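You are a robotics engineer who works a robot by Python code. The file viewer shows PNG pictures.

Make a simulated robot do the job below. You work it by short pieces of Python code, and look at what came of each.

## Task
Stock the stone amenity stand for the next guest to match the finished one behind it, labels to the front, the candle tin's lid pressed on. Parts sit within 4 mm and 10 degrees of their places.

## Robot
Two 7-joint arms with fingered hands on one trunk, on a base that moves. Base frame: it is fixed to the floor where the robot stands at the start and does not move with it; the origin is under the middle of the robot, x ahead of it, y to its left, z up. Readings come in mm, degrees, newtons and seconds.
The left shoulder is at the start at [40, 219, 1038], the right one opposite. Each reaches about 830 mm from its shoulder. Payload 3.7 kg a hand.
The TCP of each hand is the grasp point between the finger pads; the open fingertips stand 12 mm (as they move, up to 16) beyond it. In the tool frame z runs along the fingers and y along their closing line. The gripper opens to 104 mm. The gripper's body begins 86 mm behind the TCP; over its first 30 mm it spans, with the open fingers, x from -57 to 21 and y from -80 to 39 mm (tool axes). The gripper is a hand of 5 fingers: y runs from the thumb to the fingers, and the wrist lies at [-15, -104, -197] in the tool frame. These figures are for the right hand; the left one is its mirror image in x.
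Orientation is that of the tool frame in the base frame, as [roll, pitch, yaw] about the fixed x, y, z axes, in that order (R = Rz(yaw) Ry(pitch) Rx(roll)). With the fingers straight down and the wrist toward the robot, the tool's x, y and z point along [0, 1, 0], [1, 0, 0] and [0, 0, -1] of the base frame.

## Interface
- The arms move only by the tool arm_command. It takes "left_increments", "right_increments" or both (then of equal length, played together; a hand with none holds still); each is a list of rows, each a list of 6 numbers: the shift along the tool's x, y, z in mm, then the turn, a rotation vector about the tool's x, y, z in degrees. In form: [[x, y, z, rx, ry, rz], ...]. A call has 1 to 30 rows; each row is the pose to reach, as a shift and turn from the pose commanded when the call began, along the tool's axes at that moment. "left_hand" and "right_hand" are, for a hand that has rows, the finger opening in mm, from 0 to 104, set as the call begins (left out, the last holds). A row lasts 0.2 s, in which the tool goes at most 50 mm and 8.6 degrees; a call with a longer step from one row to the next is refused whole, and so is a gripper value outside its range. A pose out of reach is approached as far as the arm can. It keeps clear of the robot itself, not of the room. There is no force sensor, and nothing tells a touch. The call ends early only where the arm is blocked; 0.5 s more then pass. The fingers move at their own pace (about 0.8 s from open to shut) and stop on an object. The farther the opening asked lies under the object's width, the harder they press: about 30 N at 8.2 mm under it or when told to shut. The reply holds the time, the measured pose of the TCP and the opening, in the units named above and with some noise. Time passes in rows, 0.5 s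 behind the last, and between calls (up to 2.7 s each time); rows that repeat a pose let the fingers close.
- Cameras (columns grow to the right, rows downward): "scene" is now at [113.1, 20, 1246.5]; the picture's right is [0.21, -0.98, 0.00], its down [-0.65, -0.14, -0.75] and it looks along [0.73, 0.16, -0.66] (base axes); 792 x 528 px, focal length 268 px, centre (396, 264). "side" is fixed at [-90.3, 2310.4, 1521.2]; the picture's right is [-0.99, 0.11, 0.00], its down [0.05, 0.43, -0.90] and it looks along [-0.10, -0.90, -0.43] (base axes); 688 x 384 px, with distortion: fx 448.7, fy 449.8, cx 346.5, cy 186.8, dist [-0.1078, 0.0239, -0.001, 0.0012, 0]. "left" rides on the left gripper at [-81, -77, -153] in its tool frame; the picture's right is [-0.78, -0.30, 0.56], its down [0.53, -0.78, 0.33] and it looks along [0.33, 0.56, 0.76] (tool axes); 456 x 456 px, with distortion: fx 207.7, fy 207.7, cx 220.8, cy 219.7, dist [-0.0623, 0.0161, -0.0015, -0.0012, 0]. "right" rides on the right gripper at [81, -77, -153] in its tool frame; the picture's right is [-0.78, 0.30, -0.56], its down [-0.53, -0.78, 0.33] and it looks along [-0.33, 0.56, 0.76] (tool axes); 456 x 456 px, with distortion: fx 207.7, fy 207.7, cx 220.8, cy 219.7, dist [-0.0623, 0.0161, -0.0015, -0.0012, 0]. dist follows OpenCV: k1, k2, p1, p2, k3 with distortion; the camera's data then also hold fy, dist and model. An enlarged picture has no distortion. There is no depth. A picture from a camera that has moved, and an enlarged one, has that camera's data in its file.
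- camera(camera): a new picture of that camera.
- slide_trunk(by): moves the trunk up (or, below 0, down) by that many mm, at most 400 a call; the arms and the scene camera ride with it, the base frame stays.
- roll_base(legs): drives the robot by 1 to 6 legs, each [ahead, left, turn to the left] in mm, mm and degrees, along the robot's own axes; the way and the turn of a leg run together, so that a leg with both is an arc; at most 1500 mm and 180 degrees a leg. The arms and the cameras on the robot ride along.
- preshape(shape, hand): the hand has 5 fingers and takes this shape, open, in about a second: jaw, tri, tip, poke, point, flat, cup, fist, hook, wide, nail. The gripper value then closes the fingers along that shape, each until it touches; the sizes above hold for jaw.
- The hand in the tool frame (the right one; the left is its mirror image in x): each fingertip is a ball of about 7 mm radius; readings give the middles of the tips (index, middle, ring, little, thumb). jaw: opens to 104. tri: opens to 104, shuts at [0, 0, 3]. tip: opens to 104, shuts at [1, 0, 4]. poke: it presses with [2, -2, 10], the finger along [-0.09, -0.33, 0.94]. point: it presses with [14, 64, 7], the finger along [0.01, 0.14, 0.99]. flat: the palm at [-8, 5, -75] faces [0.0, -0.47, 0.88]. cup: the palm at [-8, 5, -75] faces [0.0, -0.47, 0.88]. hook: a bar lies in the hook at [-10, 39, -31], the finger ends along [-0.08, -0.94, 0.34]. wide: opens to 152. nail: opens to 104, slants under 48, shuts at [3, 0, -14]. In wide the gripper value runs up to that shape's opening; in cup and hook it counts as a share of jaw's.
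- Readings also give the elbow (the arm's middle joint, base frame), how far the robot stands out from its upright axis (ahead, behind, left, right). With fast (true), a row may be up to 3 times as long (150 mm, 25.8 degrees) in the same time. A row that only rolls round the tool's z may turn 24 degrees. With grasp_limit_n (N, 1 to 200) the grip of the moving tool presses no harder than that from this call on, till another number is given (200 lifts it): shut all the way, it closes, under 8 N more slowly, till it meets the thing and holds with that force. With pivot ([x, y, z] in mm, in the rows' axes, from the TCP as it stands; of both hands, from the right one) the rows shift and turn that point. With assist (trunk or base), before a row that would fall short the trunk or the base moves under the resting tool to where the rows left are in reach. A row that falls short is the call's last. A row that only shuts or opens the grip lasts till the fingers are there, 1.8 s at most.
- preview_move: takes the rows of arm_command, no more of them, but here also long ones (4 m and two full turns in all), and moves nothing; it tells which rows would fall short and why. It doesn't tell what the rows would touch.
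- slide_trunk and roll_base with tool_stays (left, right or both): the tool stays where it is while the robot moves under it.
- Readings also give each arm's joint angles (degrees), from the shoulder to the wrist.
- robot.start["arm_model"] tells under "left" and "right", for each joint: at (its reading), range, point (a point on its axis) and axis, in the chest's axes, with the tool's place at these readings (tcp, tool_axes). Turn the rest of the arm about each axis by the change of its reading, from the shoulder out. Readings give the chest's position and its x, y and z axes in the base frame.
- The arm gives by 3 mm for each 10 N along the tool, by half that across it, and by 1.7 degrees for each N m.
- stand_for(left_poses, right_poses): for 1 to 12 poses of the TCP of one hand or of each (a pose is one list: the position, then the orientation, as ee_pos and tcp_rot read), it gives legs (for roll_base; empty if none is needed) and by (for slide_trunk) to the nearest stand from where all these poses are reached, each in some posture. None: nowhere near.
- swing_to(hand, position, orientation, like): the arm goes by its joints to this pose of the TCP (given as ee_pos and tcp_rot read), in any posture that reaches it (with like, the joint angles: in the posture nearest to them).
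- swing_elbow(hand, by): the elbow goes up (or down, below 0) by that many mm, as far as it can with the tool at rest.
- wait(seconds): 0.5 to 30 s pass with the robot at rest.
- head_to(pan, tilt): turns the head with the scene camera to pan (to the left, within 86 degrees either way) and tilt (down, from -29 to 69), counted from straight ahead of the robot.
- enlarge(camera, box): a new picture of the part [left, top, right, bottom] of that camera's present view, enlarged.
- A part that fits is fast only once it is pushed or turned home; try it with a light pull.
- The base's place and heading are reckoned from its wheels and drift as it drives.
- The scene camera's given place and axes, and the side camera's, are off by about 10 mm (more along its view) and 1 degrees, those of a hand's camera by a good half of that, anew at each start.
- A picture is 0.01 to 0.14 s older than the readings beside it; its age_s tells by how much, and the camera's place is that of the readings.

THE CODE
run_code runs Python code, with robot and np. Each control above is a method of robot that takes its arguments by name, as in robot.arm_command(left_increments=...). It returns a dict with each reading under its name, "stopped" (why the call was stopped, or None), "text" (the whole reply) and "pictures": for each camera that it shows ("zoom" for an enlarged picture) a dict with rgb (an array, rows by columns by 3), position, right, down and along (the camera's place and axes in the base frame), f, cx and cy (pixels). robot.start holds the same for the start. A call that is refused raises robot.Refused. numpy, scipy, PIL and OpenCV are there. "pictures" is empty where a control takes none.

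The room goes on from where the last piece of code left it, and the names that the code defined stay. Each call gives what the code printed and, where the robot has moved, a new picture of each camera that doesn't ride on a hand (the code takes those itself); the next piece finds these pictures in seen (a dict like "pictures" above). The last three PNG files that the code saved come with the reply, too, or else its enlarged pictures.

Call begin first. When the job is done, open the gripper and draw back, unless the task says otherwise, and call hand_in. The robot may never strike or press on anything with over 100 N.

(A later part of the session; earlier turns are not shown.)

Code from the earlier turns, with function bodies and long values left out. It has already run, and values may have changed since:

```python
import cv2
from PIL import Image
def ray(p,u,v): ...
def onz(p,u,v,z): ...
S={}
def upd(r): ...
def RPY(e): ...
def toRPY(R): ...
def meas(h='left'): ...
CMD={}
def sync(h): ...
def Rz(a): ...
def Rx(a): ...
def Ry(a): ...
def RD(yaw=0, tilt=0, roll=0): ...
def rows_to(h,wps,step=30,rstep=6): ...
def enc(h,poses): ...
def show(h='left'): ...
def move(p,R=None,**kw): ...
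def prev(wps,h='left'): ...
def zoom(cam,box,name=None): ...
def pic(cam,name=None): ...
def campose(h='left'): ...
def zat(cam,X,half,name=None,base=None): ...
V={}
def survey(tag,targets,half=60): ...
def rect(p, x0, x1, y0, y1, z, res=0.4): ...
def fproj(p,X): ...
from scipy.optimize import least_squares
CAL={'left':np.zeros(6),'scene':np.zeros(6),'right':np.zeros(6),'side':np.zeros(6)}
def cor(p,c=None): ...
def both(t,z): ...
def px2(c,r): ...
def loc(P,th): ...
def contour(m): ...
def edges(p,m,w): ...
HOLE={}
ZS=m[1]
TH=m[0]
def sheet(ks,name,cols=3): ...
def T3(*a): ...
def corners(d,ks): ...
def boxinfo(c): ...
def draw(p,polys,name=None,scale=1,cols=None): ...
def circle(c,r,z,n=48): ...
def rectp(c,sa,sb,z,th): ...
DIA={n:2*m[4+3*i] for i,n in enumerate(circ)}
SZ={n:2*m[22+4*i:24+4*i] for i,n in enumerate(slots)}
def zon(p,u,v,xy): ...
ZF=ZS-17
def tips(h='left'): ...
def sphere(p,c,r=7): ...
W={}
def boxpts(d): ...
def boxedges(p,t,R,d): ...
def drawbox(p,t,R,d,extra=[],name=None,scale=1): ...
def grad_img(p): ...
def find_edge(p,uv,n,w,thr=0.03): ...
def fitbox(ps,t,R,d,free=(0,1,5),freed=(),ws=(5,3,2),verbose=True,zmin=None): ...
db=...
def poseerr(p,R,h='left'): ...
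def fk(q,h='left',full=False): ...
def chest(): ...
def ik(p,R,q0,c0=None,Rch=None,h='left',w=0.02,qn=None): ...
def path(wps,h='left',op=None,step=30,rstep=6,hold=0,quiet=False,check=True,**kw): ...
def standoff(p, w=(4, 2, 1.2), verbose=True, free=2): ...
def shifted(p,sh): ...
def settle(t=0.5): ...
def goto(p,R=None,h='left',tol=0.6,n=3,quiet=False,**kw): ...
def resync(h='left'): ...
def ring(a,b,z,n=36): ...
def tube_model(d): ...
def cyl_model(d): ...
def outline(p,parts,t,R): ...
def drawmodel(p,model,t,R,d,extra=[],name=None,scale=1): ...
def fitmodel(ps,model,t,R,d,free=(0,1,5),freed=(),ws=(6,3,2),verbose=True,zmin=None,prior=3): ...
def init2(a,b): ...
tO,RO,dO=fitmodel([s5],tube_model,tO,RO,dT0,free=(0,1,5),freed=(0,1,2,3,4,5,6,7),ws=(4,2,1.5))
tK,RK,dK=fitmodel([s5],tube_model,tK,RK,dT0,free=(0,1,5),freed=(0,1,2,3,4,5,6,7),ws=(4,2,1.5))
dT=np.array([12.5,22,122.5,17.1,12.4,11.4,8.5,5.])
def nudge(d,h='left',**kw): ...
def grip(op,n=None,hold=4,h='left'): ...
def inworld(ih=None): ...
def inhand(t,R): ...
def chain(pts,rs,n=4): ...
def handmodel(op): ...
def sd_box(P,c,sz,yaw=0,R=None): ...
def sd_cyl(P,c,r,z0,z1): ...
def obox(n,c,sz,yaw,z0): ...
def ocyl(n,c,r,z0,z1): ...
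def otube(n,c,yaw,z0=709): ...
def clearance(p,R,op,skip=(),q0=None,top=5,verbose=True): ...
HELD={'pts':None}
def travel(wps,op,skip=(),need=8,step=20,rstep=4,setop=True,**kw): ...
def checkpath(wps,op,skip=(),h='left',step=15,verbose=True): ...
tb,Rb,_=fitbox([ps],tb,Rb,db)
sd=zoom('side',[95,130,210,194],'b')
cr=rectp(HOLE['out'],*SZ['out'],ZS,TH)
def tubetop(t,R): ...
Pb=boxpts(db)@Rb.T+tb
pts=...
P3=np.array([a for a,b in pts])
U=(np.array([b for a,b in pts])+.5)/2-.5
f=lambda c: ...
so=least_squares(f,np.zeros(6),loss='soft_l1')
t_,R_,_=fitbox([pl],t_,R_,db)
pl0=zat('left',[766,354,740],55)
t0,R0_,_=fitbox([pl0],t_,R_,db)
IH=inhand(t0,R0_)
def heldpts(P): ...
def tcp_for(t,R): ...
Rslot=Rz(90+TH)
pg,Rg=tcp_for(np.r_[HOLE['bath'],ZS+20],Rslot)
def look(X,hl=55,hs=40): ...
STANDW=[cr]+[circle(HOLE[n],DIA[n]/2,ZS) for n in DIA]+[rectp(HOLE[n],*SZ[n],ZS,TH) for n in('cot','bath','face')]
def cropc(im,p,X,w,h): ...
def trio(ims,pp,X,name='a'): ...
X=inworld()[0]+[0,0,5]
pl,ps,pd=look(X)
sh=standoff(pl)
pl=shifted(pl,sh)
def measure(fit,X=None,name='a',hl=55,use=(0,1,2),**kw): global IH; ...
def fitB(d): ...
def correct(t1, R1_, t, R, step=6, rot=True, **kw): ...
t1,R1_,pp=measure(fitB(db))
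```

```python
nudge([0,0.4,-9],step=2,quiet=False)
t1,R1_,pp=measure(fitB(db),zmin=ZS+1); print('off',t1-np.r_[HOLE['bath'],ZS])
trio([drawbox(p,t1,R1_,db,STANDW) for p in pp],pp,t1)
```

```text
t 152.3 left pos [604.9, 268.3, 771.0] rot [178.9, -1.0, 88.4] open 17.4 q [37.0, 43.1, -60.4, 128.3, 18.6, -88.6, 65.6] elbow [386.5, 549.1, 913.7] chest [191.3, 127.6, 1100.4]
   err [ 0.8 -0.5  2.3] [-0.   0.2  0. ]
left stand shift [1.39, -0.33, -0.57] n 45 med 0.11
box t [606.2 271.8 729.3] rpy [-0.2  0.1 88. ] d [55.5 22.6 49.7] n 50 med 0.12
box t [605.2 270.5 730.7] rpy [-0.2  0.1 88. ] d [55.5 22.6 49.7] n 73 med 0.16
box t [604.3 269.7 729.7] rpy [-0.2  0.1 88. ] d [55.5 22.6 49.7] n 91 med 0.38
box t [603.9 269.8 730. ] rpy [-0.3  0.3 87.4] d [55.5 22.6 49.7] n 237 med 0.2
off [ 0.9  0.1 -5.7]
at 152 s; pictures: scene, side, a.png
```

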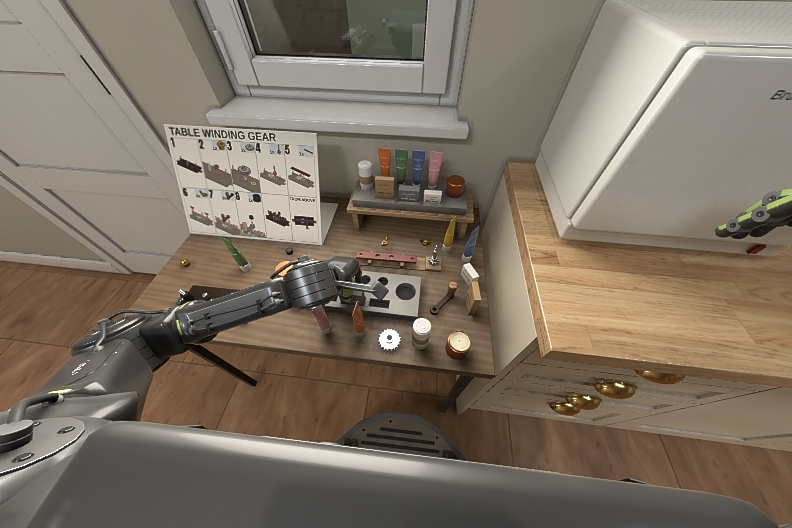

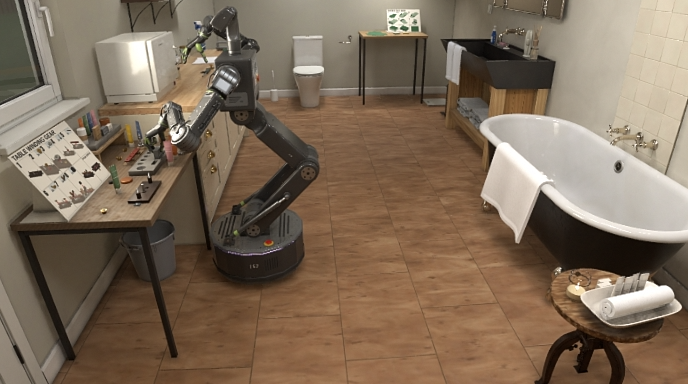

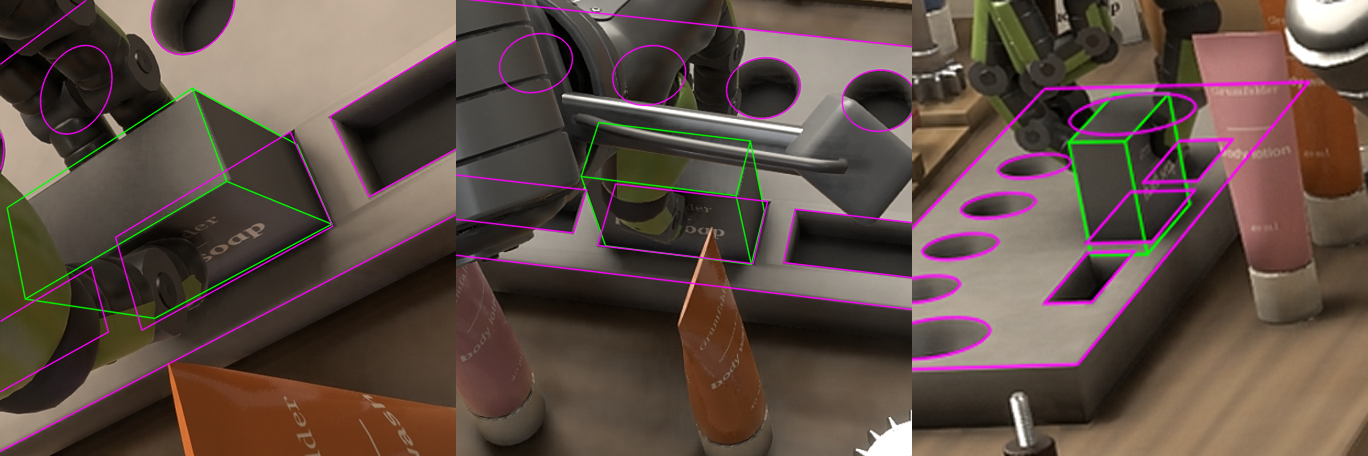

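```python
for dz in(-3,-3):
    nudge([-0.4,0,dz],step=1.5); print(S['left_ee_pos'],S['left_tcp_rot'],'cmd z',round(CMD['left'][0][2],1),S['left_fingertips'][0],S['left_fingertips'][4])
    t1,R1_,pp=measure(fitB(db),zmin=ZS+1,verbose=False); print('off',t1-np.r_[HOLE['bath'],ZS],toRPY(R1_),'in hand',IH[0])
trio([drawbox(p,t1,R1_,db,STANDW) for p in pp],pp,t1)
```

```text
[603.2, 268.3, 767.7] [178.7, -1.0, 88.4] cmd z 765.7 [-8.7, 16.4, 3.7] [0.5, -17.4, 3.0]
left stand shift [0.7, -0.41, 1.19] n 33 med 0.14
off [ 1.1  0.1 -8.9] [-1.1 -0.  87.2] in hand [ 0.7 -0.2 40.9]
[603.0, 269.1, 764.4] [178.7, -0.9, 88.4] cmd z 762.7 [-9.3, 15.5, 3.9] [0.5, -17.4, 3.0]
left stand shift [2.22, -0.67, 0.19] n 35 med 0.11
off [  0.2  -0.4 -12.4] [-0.6  0.6 87.3] in hand [-0.5 -0.8 41.1]
at 154 s; pictures: scene, side, a.png
```

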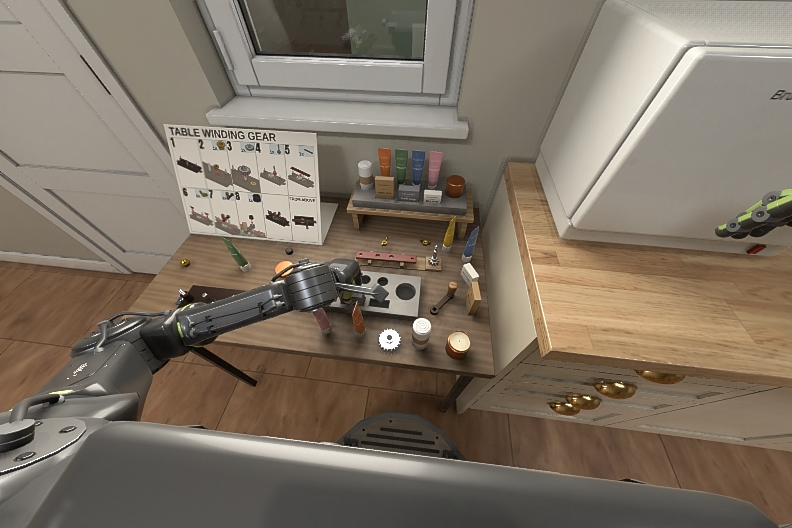

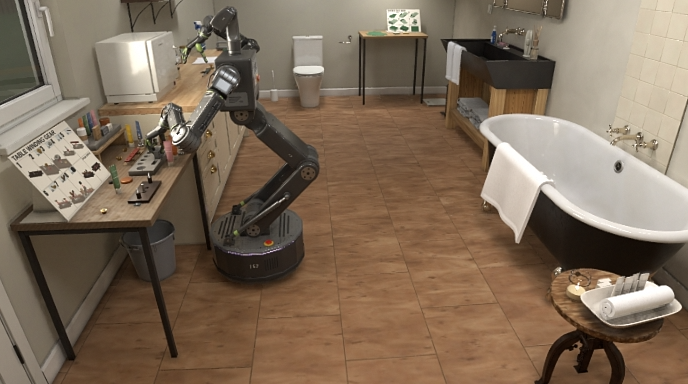

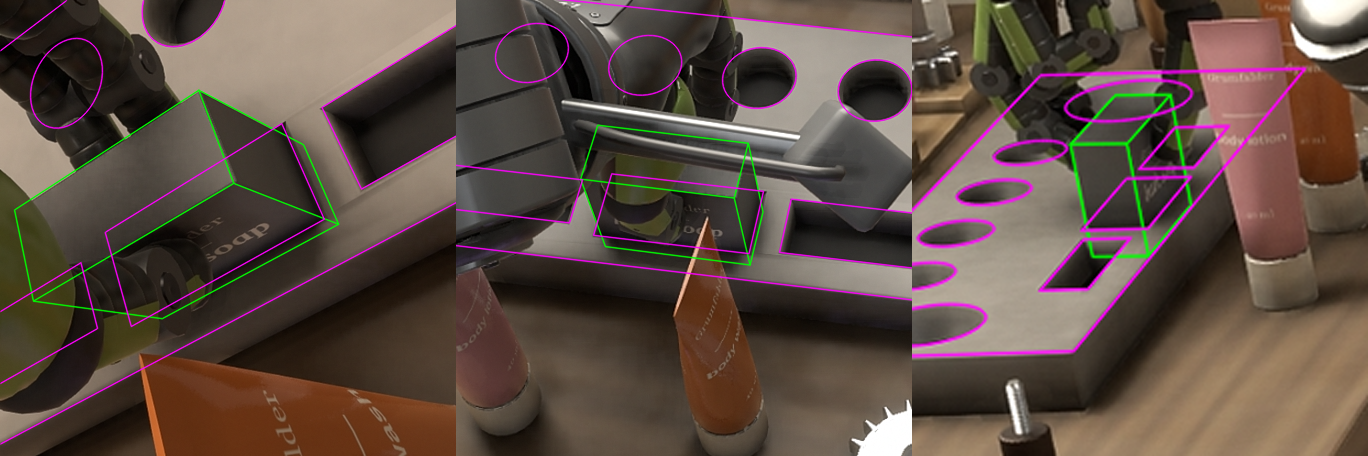

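```python
nudge([0,0,-4.5],step=1.5); print(S['left_ee_pos'],'cmd z',round(CMD['left'][0][2],1))
t1,R1_,pp=measure(fitB(db),zmin=ZS+1,verbose=False); print('off',t1-np.r_[HOLE['bath'],ZS],toRPY(R1_),'in hand',IH[0])
grip(24,hold=3); grip(34,hold=2)
nudge([0,0,25],step=6); HELD['pts']=None
obox('bath',HOLE['bath'],(55.5,22.6,49.7),90+TH,ZF)
resync()
travel([([610,268,880],RD(-2)),([640,140,890],RD(-50))],34)
settle()
X=np.r_[HOLE['bath'],750]; pl,ps,pd=look(X); t1,R1_,_=fitbox([ps,pd],np.r_[HOLE['bath'],ZF],Rslot,db,free=range(6),zmin=ZS+1); print(t1-np.r_[HOLE['bath'],ZS])
W['c1']=zat('left',[627,-19,750],45); W['f1']=zat('left',[710,-21,730],40); W['cs']=zat('scene',[665,-20,750],44)
Image.fromarray(ps['rgb']).save('b.png')
Image.fromarray(np.hstack([W['c1']['rgb'],W['f1']['rgb'],W['cs']['rgb'][36:-36,170:626]])).save('a.png')
```

```text
[602.8, 268.9, 762.3] cmd z 758.2
left stand shift [0.73, -0.45, -0.78] n 33 med 0.14
off [  0.3   0.4 -14.3] [-1.2 -0.  87.2] in hand [ 0.5 -0.5 40.9]
opening 23.4 tips [[-8.5, 18.8, 4.0], [8.1, 19.0, 4.6]] [-0.2, -20.0, 3.5] pos [602.4, 268.7, 759.4]
opening 31.9 tips [[-9.1, 24.1, 4.0], [8.2, 23.8, 4.4]] [0.3, -25.4, 3.4] pos [602.4, 268.7, 759.5]
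clearance (21.2, 'thumb', 'bath', array([604., 269., 798.])) joint margin 11
t 162.9 left pos [639.5, 139.0, 889.2] rot [-179.6, 0.2, 40.1] open 31.9 q [59.6, 27.5, -56.0, 112.7, 56.9, -81.7, 20.8] elbow [488.8, 475.5, 963.9] chest [190.9, 126.5, 1099.5]
   err [-0.5 -1.  -0.8] [0.2 0.4 0.1]
box t [602.3 269.5 721.5] rpy [-0.2  0.7 88. ] d [55.5 22.6 49.7] n 159 med 0.24
[ -0.6  -0.1 -14.2]
at 163 s; pictures: scene, side, b.png, a.png
```

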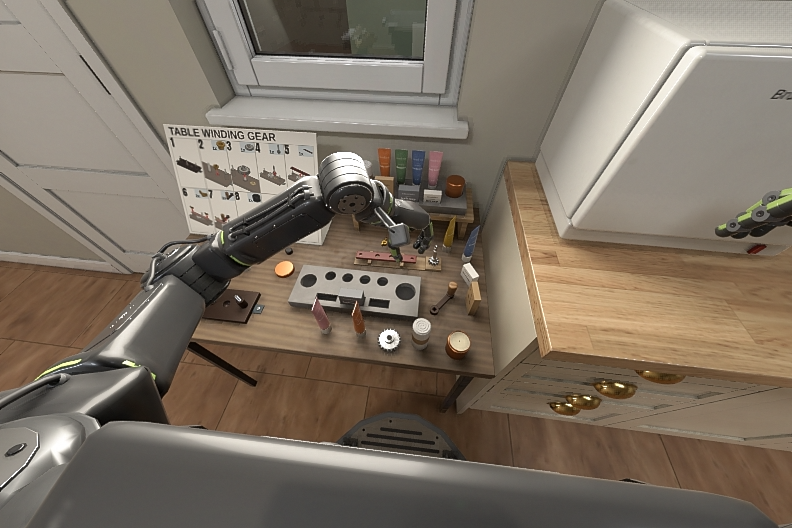

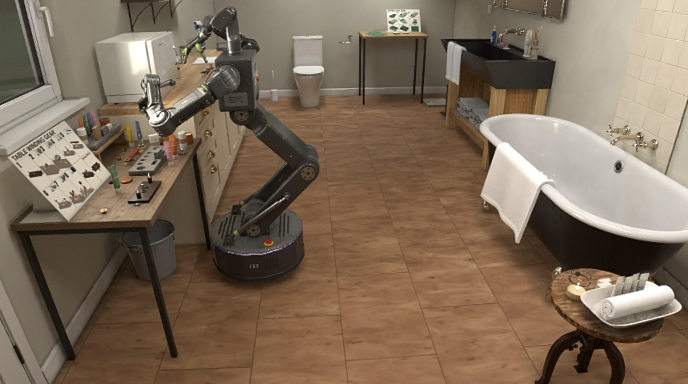

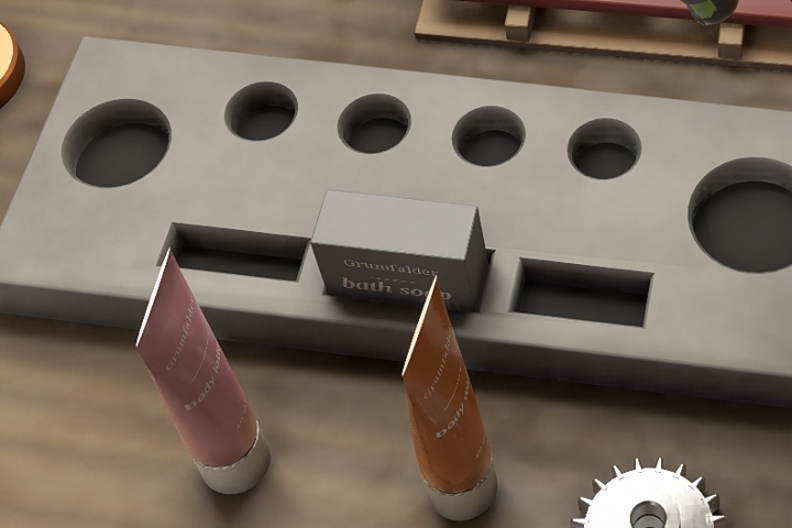

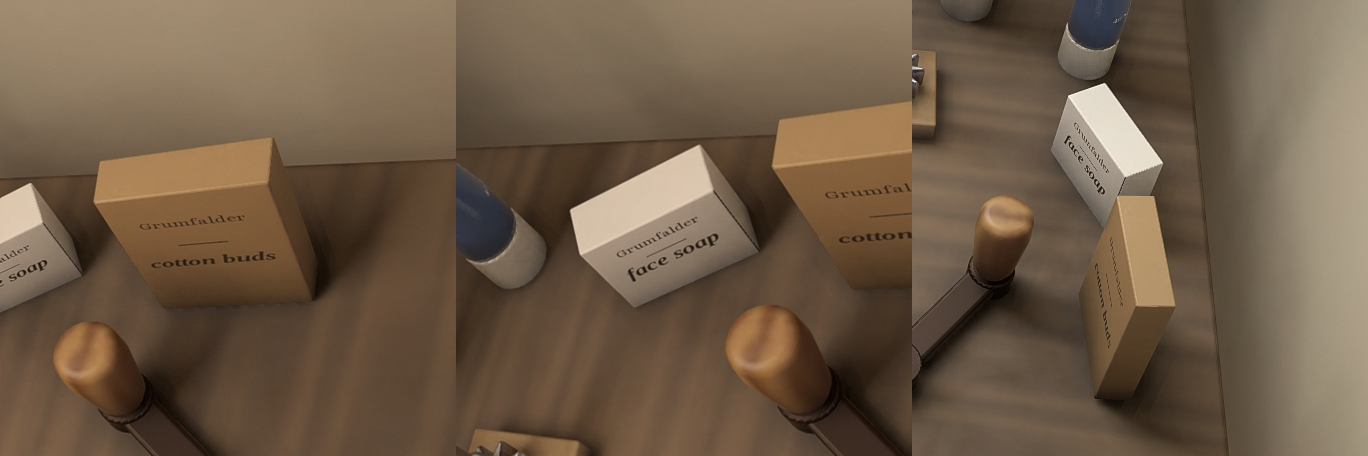

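```python
tc,Rcb,dc=fitbox([W['cs']],[626,-19,709],Rz(3.5),[51,15,77],free=(0,1,5),freed=(0,1,2),ws=(8,5,3,2))
fitbox([W['c1']],tc,Rcb,dc,free=(0,1,5),freed=(0,1,2),ws=(8,5,3,2))
tf,Rf,df=fitbox([W['cs']],[710,-21,709],Rz(27),[46.5,18.7,41.5],free=(0,1,5),freed=(0,1,2),ws=(8,5,3,2))
fitbox([W['f1']],tf,Rf,df,free=(0,1,5),freed=(0,1,2),ws=(8,5,3,2))
bb=pic('left'); bb['cam']='left'; sb=pic('scene'); sb['cam']='scene'
W['k1']=zat('left',[620,-85,850],100); W['k2']=zat('scene',[600,-85,800],132)
def dboxes(p):
    L=[]
    for t,R,d in((tc,Rcb,dc),(tf,Rf,df)):
        P,e=boxedges(p,t,R,d); L+=[P[[i,j]] for i,j in e]
    return draw(p,L)
Image.fromarray(np.hstack([dboxes(W['c1']),dboxes(W['f1']),dboxes(W['cs'])[36:-36,170:626]])).save('a.png')
Image.fromarray(cv2.resize(bb['rgb'],None,fx=2,fy=2,interpolation=cv2.INTER_CUBIC)).save('b.png'); Image.fromarray(W['k2']['rgb']).save('c.png')
```

```text
box t [627.9 -19.7 709. ] rpy [0.  0.  4.2] d [49.7 14.7 75.5] n 135 med 0.1
box t [627.2 -20.6 709. ] rpy [0. 0. 4.] d [49.8 15.  75.8] n 130 med 0.09
box t [711.2 -21.4 709. ] rpy [ 0.   0.  27.5] d [46.4 19.  40.9] n 93 med 0.08
box t [710.9 -22.6 709. ] rpy [ 0.   0.  27.3] d [47.  19.3 41.1] n 102 med 0.08
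at 163 s; pictures: a.png, b.png, c.png
```

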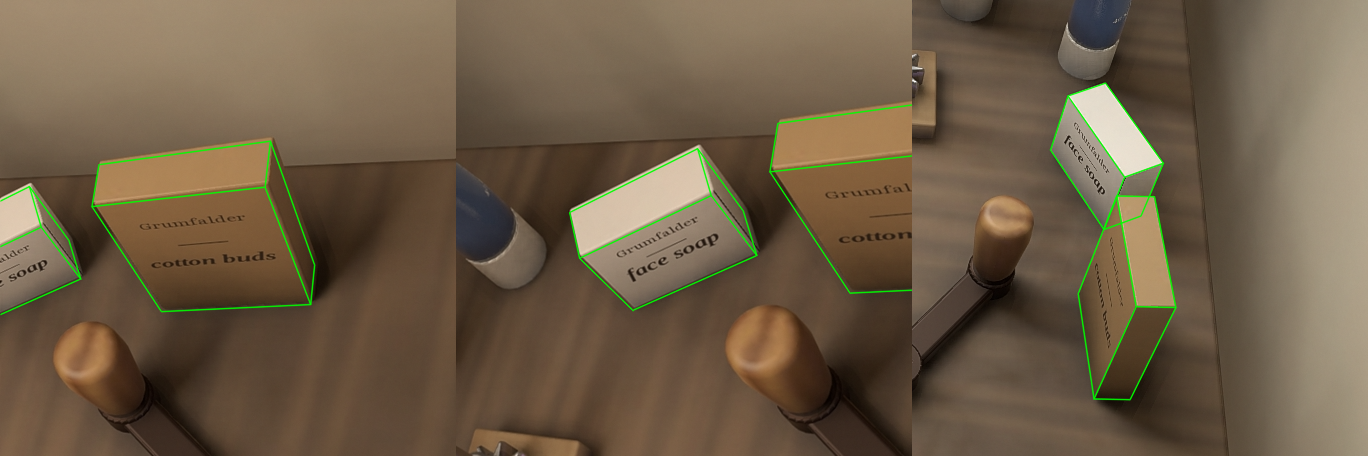

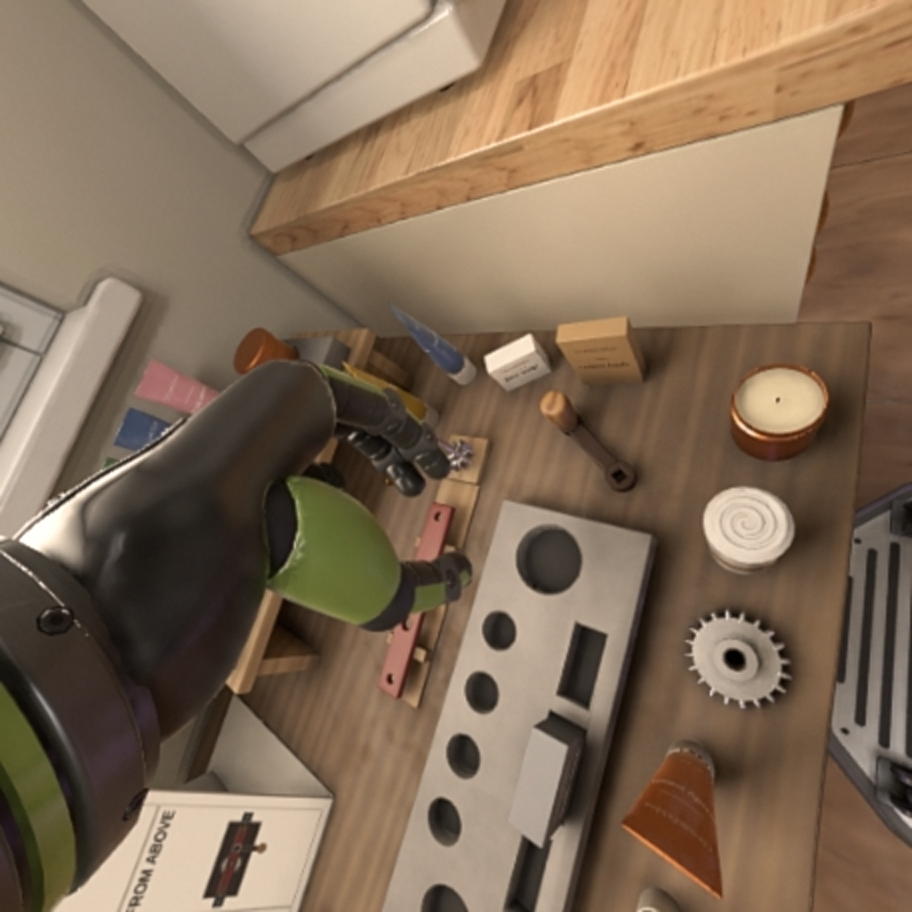

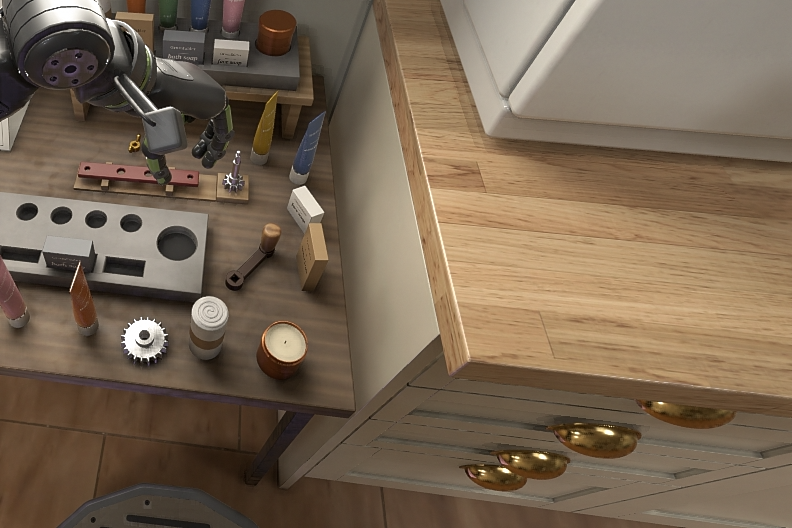

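```python
def plane(p,a,b):
    o,w1=ray(cor(p),*a); _,w2=ray(cor(p),*b); n=np.cross(w1,w2); n/=np.linalg.norm(n); return n,n@o
def lineat(pl1,pl2,x): return np.linalg.solve(np.array([pl1[0],pl2[0],[1,0,0]]),[pl1[1],pl2[1],x])
for nm,a1,b1 in(('top',[(468,364),(385,0)],[(126,117),(228,74)]),('bot',[(451,377),(372,0)],[(137,127),(228,101)])):
    P1=plane(W['k2'],*a1); P2=plane(bb,*b1); print(nm,[lineat(P1,P2,x) for x in(630,710,790)])
print('table edge',onz(cor(W['k2']),355,411,709),onz(cor(W['k2']),335,190,709))
print('crank',T3((W['k2'],271,230),(bb,277,200)),'pinion',T3((W['k2'],238,152),(V['s_3'],257,183),(V['v2_3'],41,203)))
s3=V['s_3']; bl=[onz(cor(s3),539,48,831.5),onz(cor(s3),485,87,831.5)]; print(bl)
tB,RB,_=fitmodel([s3],tube_model,*init2(*bl),dT,ws=(6,3,2))
tY,RY,_=fitmodel([s3],tube_model,[819,38,709],Rz(-25),dT,ws=(10,6,3,2))
dc=np.array([49.7,14.8,75.6]); df=np.array([46.6,19.1,41.])
```

```text
top [array([630. , -99.9, 894.5]), array([ 710. , -103.4,  891.8]), array([ 790. , -106.9,  889. ])]
bot [array([ 630. , -108.9,  844. ]), array([ 710. , -110.2,  845. ]), array([ 790. , -111.4,  846. ])]
table edge [465.2 -62.6 709. ] [765.1 -71.3 709. ]
crank (array([647.5,  31.1, 772.1]), [1.0, 1.0]) pinion (array([749.2,  73.6, 792.2]), [0.5, 0.3, 0.4])
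[array([794.2, -31.6, 831.5]), array([769.2,  -8.6, 831.5])]
fit t [782.5 -20.5 709. ] rpy [  0.   0. -42.] d [ 12.5  22.  122.5  17.1  12.4  11.4   8.5   5. ] n 145 med 0.19
fit t [813.6  35.1 709. ] rpy [  0.    0.  -29.7] d [ 12.5  22.  122.5  17.1  12.4  11.4   8.5   5. ] n 135 med 0.22
at 163 s; pictures: none, as the robot has not moved
```

```python
obox('counter',(720-10,-102-300),(540,600,50),-1.9,847); obox('cabinet',(725,-112-300),(520,600,860),-1.9,0)
otube('blue',tB,-42); otube('yellow',tY,-30); ocyl('crank',(648,31),11,709,773); ocyl('pinion',(749,74),8,709,793)
obox('cot',tc,dc,4.2,709); obox('face',tf,df,27.4,709)
q0=[60,5,-70,75,75,-55,-20]
for z in(850,810,772):
    clearance(np.array([627.5,-20,z]),RD(-85.8),30,skip=('cot',),q0=q0,top=4)
clearance(np.r_[HOLE['cot'],783],RD(-1.9),26,skip=('cot',),q0=[40,43,-58,130,24,-92,65],top=4)
for roll in(0,15,20,25,30,35):
    print(roll); clearance(np.array([711-3*.89,-22-3*.46,745]),RD(-62.6,0,roll),32,skip=('face','cot'),q0=q0,top=4)
    clearance(np.r_[HOLE['face']-[0,3],756],RD(-1.9,0,roll),30,skip=('face',),q0=[40,33,-58,130,24,-92,65],top=4)
```

```text
[628. -20. 850.] q [ 69.   5. -72.  83.  75. -67. -14.] ikerr 0.0 margin 28 | [(18.3, 'index', 'counter'), (20.2, 'middle', 'counter'), (32.2, 'ring', 'counter'), (35.4, 'index', 'cabinet')]
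[628. -20. 810.] q [ 65.   5. -73.  81.  73. -63. -17.] ikerr 0.0 margin 28 | [(18.3, 'index', 'counter'), (20.2, 'middle', 'counter'), (27.7, 'palm', 'counter'), (27.8, 'index', 'cabinet')]
[628. -20. 772.] q [ 62.   5. -75.  79.  71. -60. -20.] ikerr 0.0 margin 28 | [(15.3, 'thumb', 'crank'), (23.8, 'index', 'counter'), (25.8, 'middle', 'counter'), (27.4, 'palm', 'counter')]
[605. 336. 783.] q [ 35.  58. -54. 130.  29. -78.  62.] ikerr 0.0 margin 14 | [(16.0, 'thumb', 'pink'), (24.9, 'index', 'bath'), (33.5, 'thumb', 'bath'), (35.0, 'index', 'stand')]
0
[708. -23. 745.] q [ 61.  -1. -74.  63.  59. -53.  -3.] ikerr 0.0 margin 22 | [(1.4, 'little', 'blue'), (4.4, 'palm', 'blue'), (16.7, 'ring', 'blue'), (24.0, 'index', 'table')]
[601. 202. 756.] q [ 38.  31. -64. 123.  14. -94.  67.] ikerr 0.0 margin 21 | [(8.0, 'index', 'stand'), (8.0, 'middle', 'stand'), (9.0, 'thumb', 'stand'), (11.9, 'wrist', 'orange')]
15
[708. -23. 745.] q [ 59.  -1. -76.  72.  37. -57.   6.] ikerr 0.0 margin 22 | [(15.8, 'little', 'blue'), (19.8, 'palm', 'counter'), (21.8, 'index', 'counter'), (21.8, 'index', 'table')]
[601. 202. 756.] q [  44.   23.  -73.  118.    9. -108.   64.] ikerr 0.0 margin 7 | [(5.8, 'index', 'stand'), (9.1, 'thumb', 'stand'), (10.5, 'middle', 'stand'), (24.3, 'middle', 'bath')]
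20
[708. -23. 745.] q [ 58.  -2. -77.  74.  30. -58.   8.] ikerr 0.0 margin 21 | [(18.1, 'palm', 'counter'), (21.2, 'index', 'counter'), (21.2, 'index', 'table'), (21.2, 'little', 'blue')]
[601. 202. 756.] q [  46.   20.  -75.  115.    8. -111.   63.] ikerr 0.0 margin 4 | [(5.2, 'index', 'stand'), (9.2, 'thumb', 'stand'), (11.3, 'middle', 'stand'), (24.3, 'middle', 'bath')]
25
[708. -23. 745.] q [ 57.  -2. -78.  75.  24. -60.  10.] ikerr 0.0 margin 21 | [(17.5, 'palm', 'counter'), (18.3, 'index', 'cabinet'), (18.8, 'palm', 'cabinet'), (20.6, 'index', 'table')]
[601. 202. 756.] q [  47.   18.  -78.  113.    7. -115.   62.] ikerr 0.0 margin 0 | [(4.6, 'index', 'stand'), (9.3, 'thumb', 'stand'), (12.2, 'middle', 'stand'), (24.2, 'middle', 'bath')]
30
[708. -23. 745.] q [ 56.  -3. -80.  76.  18. -62.  12.] ikerr 0.0 margin 20 | [(15.2, 'index', 'cabinet'), (15.4, 'palm', 'cabinet'), (18.3, 'palm', 'counter'), (20.0, 'index', 'table')]
[601. 202. 756.] q [  61.   16.  -93.  110.   20. -115.   74.] ikerr 0.0 margin 0 | [(4.0, 'index', 'stand'), (9.4, 'thumb', 'stand'), (13.0, 'middle', 'stand'), (24.3, 'middle', 'bath')]
35
[708. -23. 745.] q [ 55.  -3. -82.  77.  12. -63.  13.] ikerr 0.0 margin 20 | [(12.3, 'index', 'cabinet'), (12.3, 'palm', 'cabinet'), (17.4, 'palm', 'counter'), (19.6, 'index', 'table')]
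[601. 202. 756.] q [  69.   12. -102.  107.   28. -115.   80.] ikerr 0.0 margin 0 | [(3.6, 'index', 'stand'), (9.5, 'thumb', 'stand'), (13.9, 'middle', 'stand'), (24.3, 'cam', 'towel')]
at 163 s; pictures: none, as the robot has not moved
```

```python
Rg=RD(-85.8)
travel([([628,20,870],Rg),([627.5,-20,830],Rg)],30,skip=())
goto([627.5,-20,805],Rg,step=8,n=1)
pl=zat('left',tc+[0,0,50],55); t_,R_,_=fitbox([pl],tc,Rcb,dc)
goto([t_[0],t_[1],773],RD(toRPY(R_)[2]-90),step=6,n=2)
pl=zat('left',tc+[0,0,50],60); ps=zat('scene',tc+[0,0,70],44); t_,R_,_=fitbox([pl],t_,R_,dc)
Image.fromarray(np.hstack([drawbox(pl,t_,R_,dc),drawbox(ps,tc,Rcb,dc)[36:-36]])).save('a.png')
```

```text
clearance (18.3, 'index', 'counter', array([628., -20., 830.])) joint margin 26
t 166.3 left pos [628.8, -21.8, 827.2] rot [-179.8, 0.4, 4.6] open 29.7 q [61.2, 2.6, -64.9, 81.9, 68.0, -71.1, -17.6] elbow [514.6, 343.7, 953.6] chest [192.9, 126.3, 1101.2]
   err [ 1.3 -1.8 -2.8] [0.2 0.4 0.4]
t 168.1 left pos [628.1, -21.9, 802.8] rot [-179.7, -0.1, 4.1] open 29.7 q [59.0, 2.8, -66.1, 81.0, 66.6, -68.9, -19.6] elbow [507.9, 342.1, 943.7] chest [192.8, 126.5, 1101.2]
   left to go [-0.6  1.9  2.2] [-0.31, 0.08, 0.1] iters 1 off [-1.  -0.4  0.6]
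box t [626.9 -17.9 709. ] rpy [0.  0.  3.8] d [49.7 14.8 75.6] n 116 med 0.09
t 170.7 left pos [626.7, -18.0, 771.5] rot [-179.5, 0.1, 4.1] open 29.7 q [56.0, 3.2, -67.4, 79.2, 65.2, -66.0, -21.8] elbow [500.1, 345.6, 929.5] chest [192.8, 126.5, 1101.2]
   left to go [0.2 0.1 1.5] [-0.49, -0.13, -0.3] iters 2 off [-0.1  0.5 -0.5]
box t [627.5 -19.3 709. ] rpy [0.  0.  4.4] d [49.7 14.8 75.6] n 116 med 0.08
at 171 s; pictures: scene, side, a.png
```

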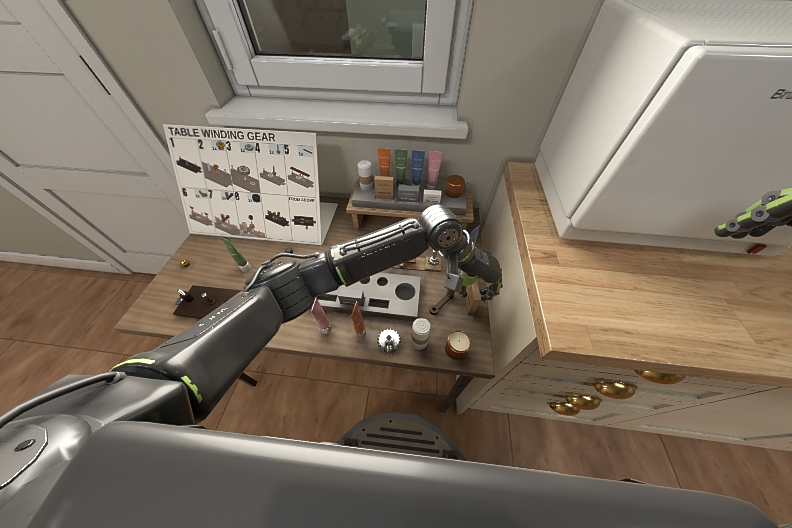

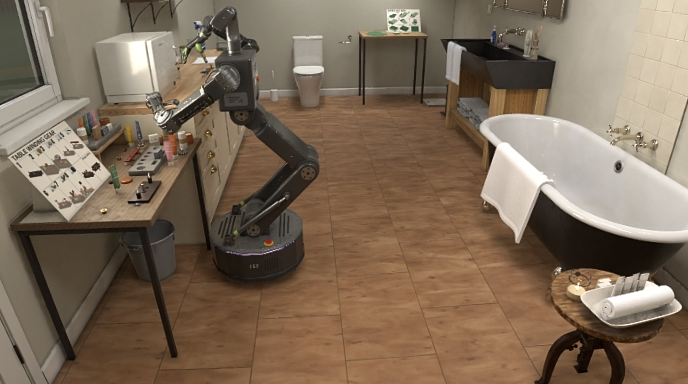

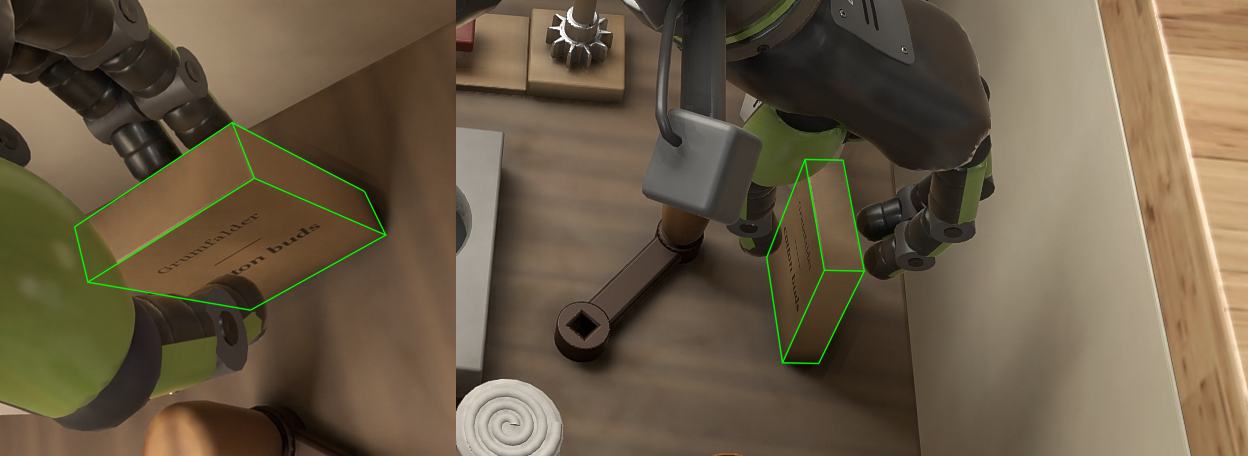

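```python
nudge([0.4,-1.0,0])
grip(18,12,hold=1); grip(0,12,hold=4)
pl0=zat('left',tc+[0,0,50],60); t0,R0_,_=fitbox([pl0],t_,R_,dc); IH=inhand(t0,R0_); print('in hand',IH[0])
heldpts(boxpts(dc))
nudge([0,0,20],step=7)
pg,Rg=tcp_for(np.r_[HOLE['cot'],ZS+15],Rslot)
travel([([628,-12,865],None),([640,60,875],RD(-75)),([650,220,875],RD(-35)),(pg+[10,0,50],Rg),(pg,Rg)],14,skip=('cot',),setop=False,need=5)
t1,R1_,pp=measure(fitB(dc)); print('off',t1-np.r_[HOLE['cot'],ZS])
trio([drawbox(p,t1,R1_,dc,STANDW) for p in pp],pp,t1)
```

```text
opening 18.5 tips [[-9.2, 14.6, 4.1], [8.8, 15.6, 4.4]] [0.4, -16.6, 2.5] pos [627.1, -19.2, 771.0]
opening 10.4 tips [[-7.7, 10.9, 3.8], [9.6, 10.9, 3.5]] [0.5, -13.2, 2.7] pos [627.1, -19.1, 770.9]
box t [626.8 -18.4 709. ] rpy [0.  0.  4.4] d [49.7 14.8 75.6] n 106 med 0.1
in hand [-0.1 -0.3 61.9]
clearance (13.0, 'held', 'bath', array([606., 336., 813.])) joint margin 11
t 181.2 left pos [605.5, 336.7, 813.2] rot [-179.8, -0.3, 87.7] open 10.1 q [36.6, 56.6, -48.9, 132.5, 33.8, -83.7, 59.1] elbow [358.4, 604.9, 956.0] chest [191.3, 127.8, 1097.2]
   err [-0.2 -0.3  1.1] [ 0.2  0.1 -0.2]
left stand shift [1.13, 0.08, 1.14] n 65 med 0.1
box t [604.  336.7 752.1] rpy [-0.2 -0.4 88. ] d [49.7 14.8 75.6] n 110 med 0.11
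box t [604.5 336.7 751.3] rpy [-0.2 -0.4 88. ] d [49.7 14.8 75.6] n 112 med 0.17
box t [604.1 336.9 752.2] rpy [-0.2 -0.4 88. ] d [49.7 14.8 75.6] n 129 med 0.25
box t [603.9 336.3 752.1] rpy [ 0.2 -0.  87.5] d [49.7 14.8 75.6] n 351 med 0.19
off [-1.2  0.  16.4]
at 181 s; pictures: scene, side, a.png
```

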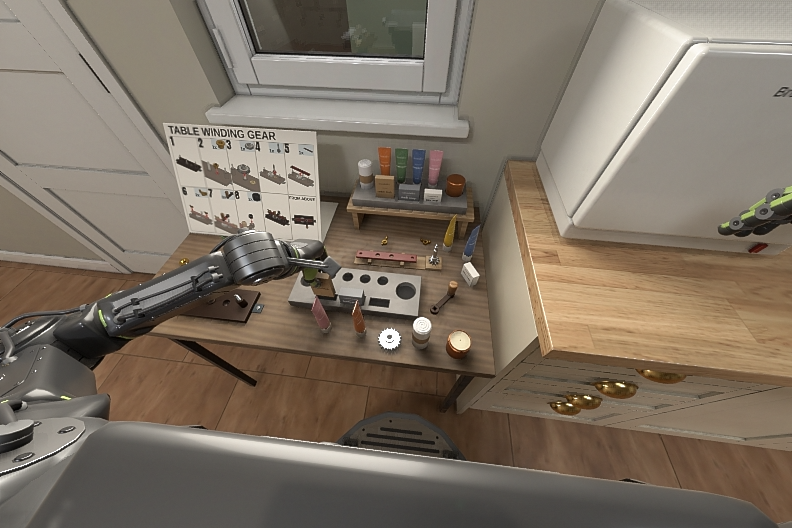

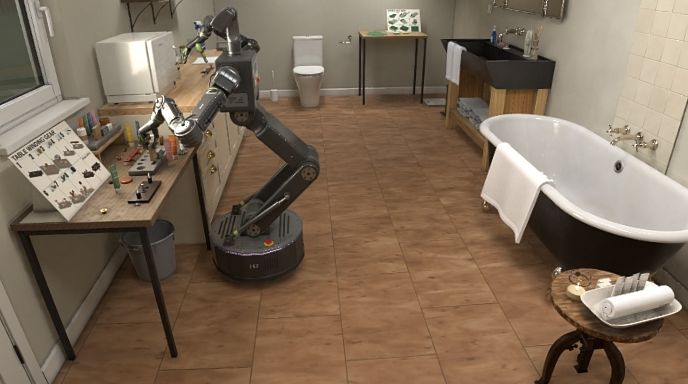

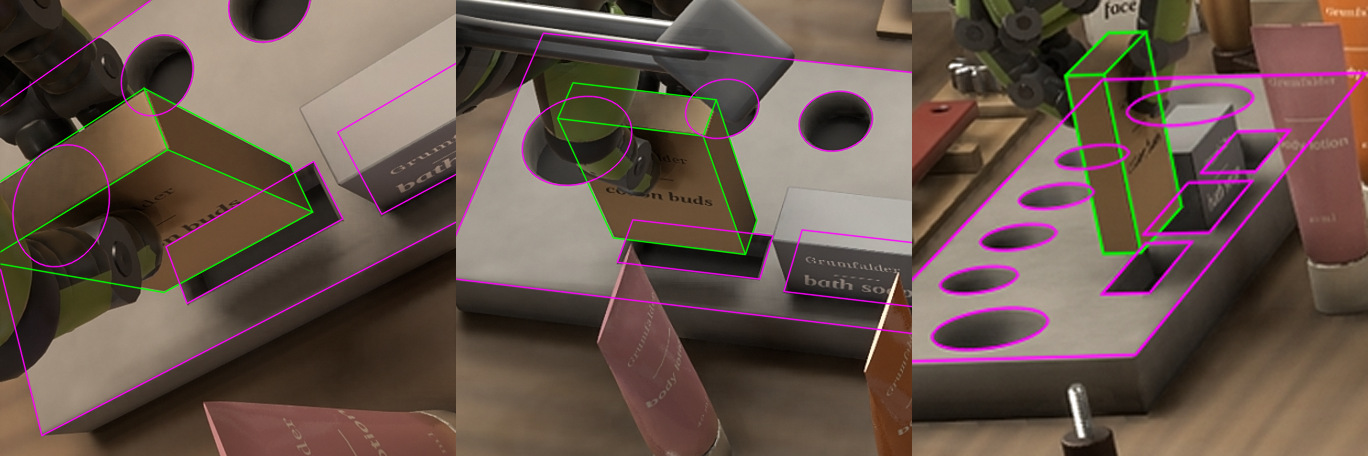

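```python
def align(fit,c,Rt,hgt=3.0,tol=0.8,n=4,rot=True,**kw):
    global t1,R1_,pp
    for i in range(n):
        correct(t1,R1_,np.r_[c,ZS+hgt],Rt,step=4,hold=1,rot=(rot and i==0))
        t1,R1_,pp=measure(fit,verbose=False,**kw); o=t1-np.r_[c,ZS]; print('  hover off',o,'rpy',toRPY(R1_))
        if np.linalg.norm(o[:2])<tol: return True
    return False
def descend(fit,c,levels=(-5,-11,-14.5,-17.5),**kw):
    global t1,R1_,pp
    for lv in levels:
        z0_=t1[2]; ih0=IH[0].copy(); o=t1-np.r_[c,ZS]; want=lv-o[2]
        nudge([-0.6*o[0],-0.6*o[1],want],step=2)
        t1,R1_,pp=measure(fit,verbose=False,zmin=ZS+1,**kw); o=t1-np.r_[c,ZS]
        print('  aim',lv,'off',o,'rpy',toRPY(R1_),'tcp z',S['left_ee_pos'][2],'cmd',round(CMD['left'][0][2],1),'in hand',IH[0],'open',S['left_opening'])
        if o[2]-lv>2.2: print('  does not follow'); return o[2]
    return o[2]
if align(fitB(dc),HOLE['cot'],Rslot): dep=descend(fitB(dc),HOLE['cot'])
trio([drawbox(p,t1,R1_,dc,STANDW) for p in pp],pp,t1)
```

```text
left stand shift [1.06, -1.2, -0.45] n 53 med 0.19
  hover off [ 0.9 -0.5  2.6] rpy [ 0.3  0.1 88.6]
left stand shift [0.22, -0.17, -0.13] n 55 med 0.19
  hover off [-0.5  1.5  2.7] rpy [ 0.8 -0.9 87.8]
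left stand shift [0.01, 0.21, -0.87] n 44 med 0.1
  hover off [ 0.2 -0.4  2.9] rpy [ 0.6 -1.  88. ]
left stand shift [0.62, -0.5, 1.2] n 45 med 0.2
  aim -5 off [-0.8 -0.2 -5.8] rpy [ 0.8 -1.2 89.4] tcp z 791.5 cmd 791.5 in hand [-0.1 -0.9 61.7] open 9.6
left stand shift [1.51, -0.1, -0.28] n 43 med 0.11
  aim -11 off [ -0.7   0.5 -10.3] rpy [ 0.4 -1.5 89.4] tcp z 785.4 cmd 786.3 in hand [ 0.7 -2.  60. ] open 9.6
left stand shift [0.38, -0.39, -1.29] n 27 med 0.1
  aim -14.5 off [  0.7  -0.2 -13.6] rpy [-0.3 -0.7 88.2] tcp z 782.7 cmd 782.1 in hand [ 0.6 -1.5 60.7] open 7.9
left stand shift [2.51, -0.74, 0.61] n 40 med 0.11
  aim -17.5 off [  0.6  -0.1 -14.4] rpy [ 0.1 -0.3 88.3] tcp z 782.1 cmd 778.3 in hand [ 1.2 -1.5 60.8] open 7.9
  does not follow
at 188 s; pictures: scene, side, a.png
```

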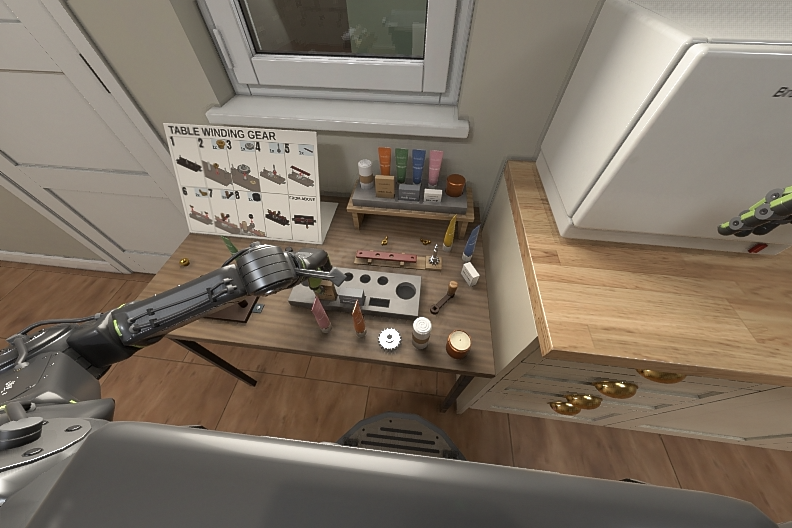

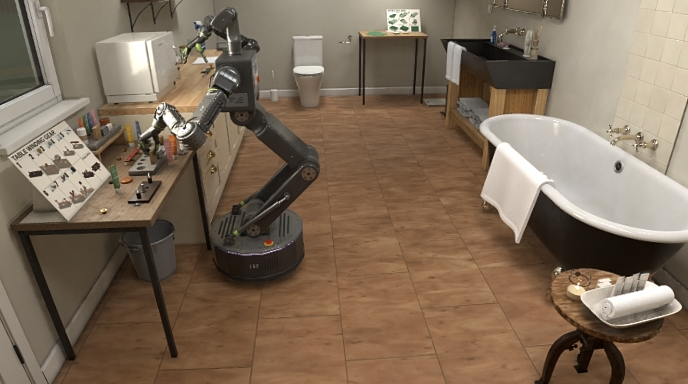

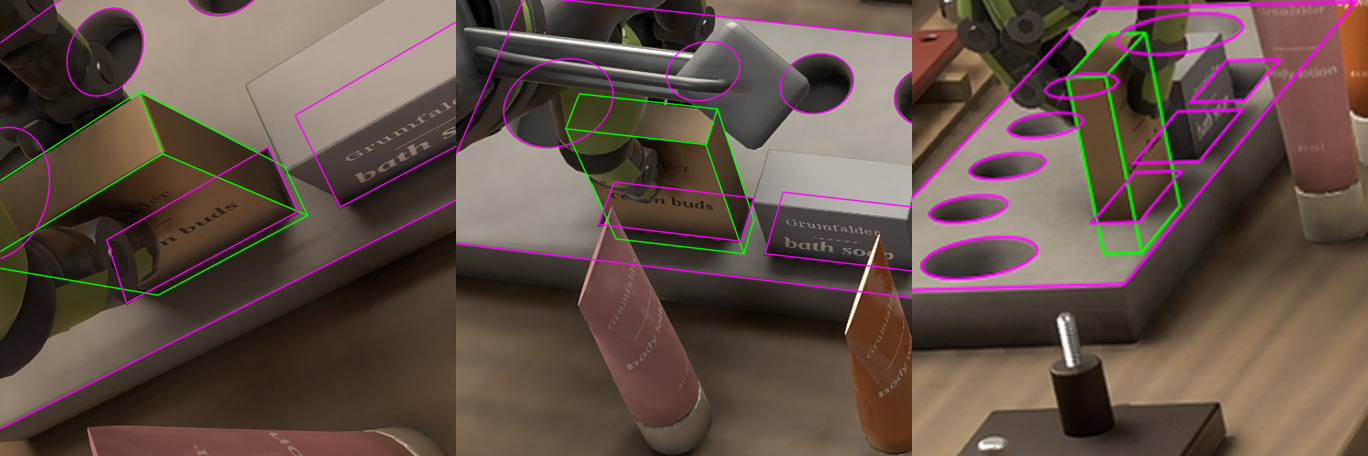

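```python
ZF=ZS-14.3
nudge([0,0,2.5]); grip(17,hold=3); grip(28,hold=2)
nudge([0,0,30],step=6); HELD['pts']=None
obox('cot',HOLE['cot'],dc,90+TH,ZF); obox('bath',HOLE['bath'],db,90+TH,ZF)
resync()
travel([([612,336,885],RD(-2)),([690,200,900],RD(-20))],28)
settle()
X=np.r_[HOLE['cot'],760]; pl,ps,pd=look(X); t1,R1_,_=fitbox([ps,pd],np.r_[HOLE['cot'],ZF],Rslot,dc,free=range(6),zmin=ZS+1); print(t1-np.r_[HOLE['cot'],ZS])
W['r1']=zat('left',[900,200,850],55); W['r2']=zat('left',[900,80,850],55)
Image.fromarray(ps['rgb']).save('b.png')
Image.fromarray(np.hstack([W['r1']['rgb'],W['r2']['rgb']])).save('a.png')
```

```text
opening 17.2 tips [[-7.1, 15.9, 4.3], [8.9, 14.9, 3.9]] [0.6, -16.5, 2.9] pos [608.1, 334.9, 781.0]
opening 25.8 tips [[-9.1, 21.3, 3.8], [9.2, 20.7, 3.8]] [-0.1, -22.2, 2.2] pos [608.1, 335.0, 781.0]
clearance (17.4, 'thumb', 'cot', array([607., 335., 822.])) joint margin 10
t 195.9 left pos [690.6, 198.8, 901.3] rot [179.8, -0.1, 70.1] open 25.8 q [60.0, 29.3, -52.7, 111.5, 43.9, -91.3, 42.1] elbow [485.5, 490.2, 964.8] chest [192.1, 128.1, 1098.7]
   err [ 0.6 -1.2  1.3] [ 0.  -0.2  0.1]
box t [605.2 335.7 721.2] rpy [ 0.2 -0.  88.4] d [49.7 14.8 75.6] n 206 med 0.2
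[  0.2  -0.6 -14.5]
at 196 s; pictures: scene, side, b.png, a.png
```

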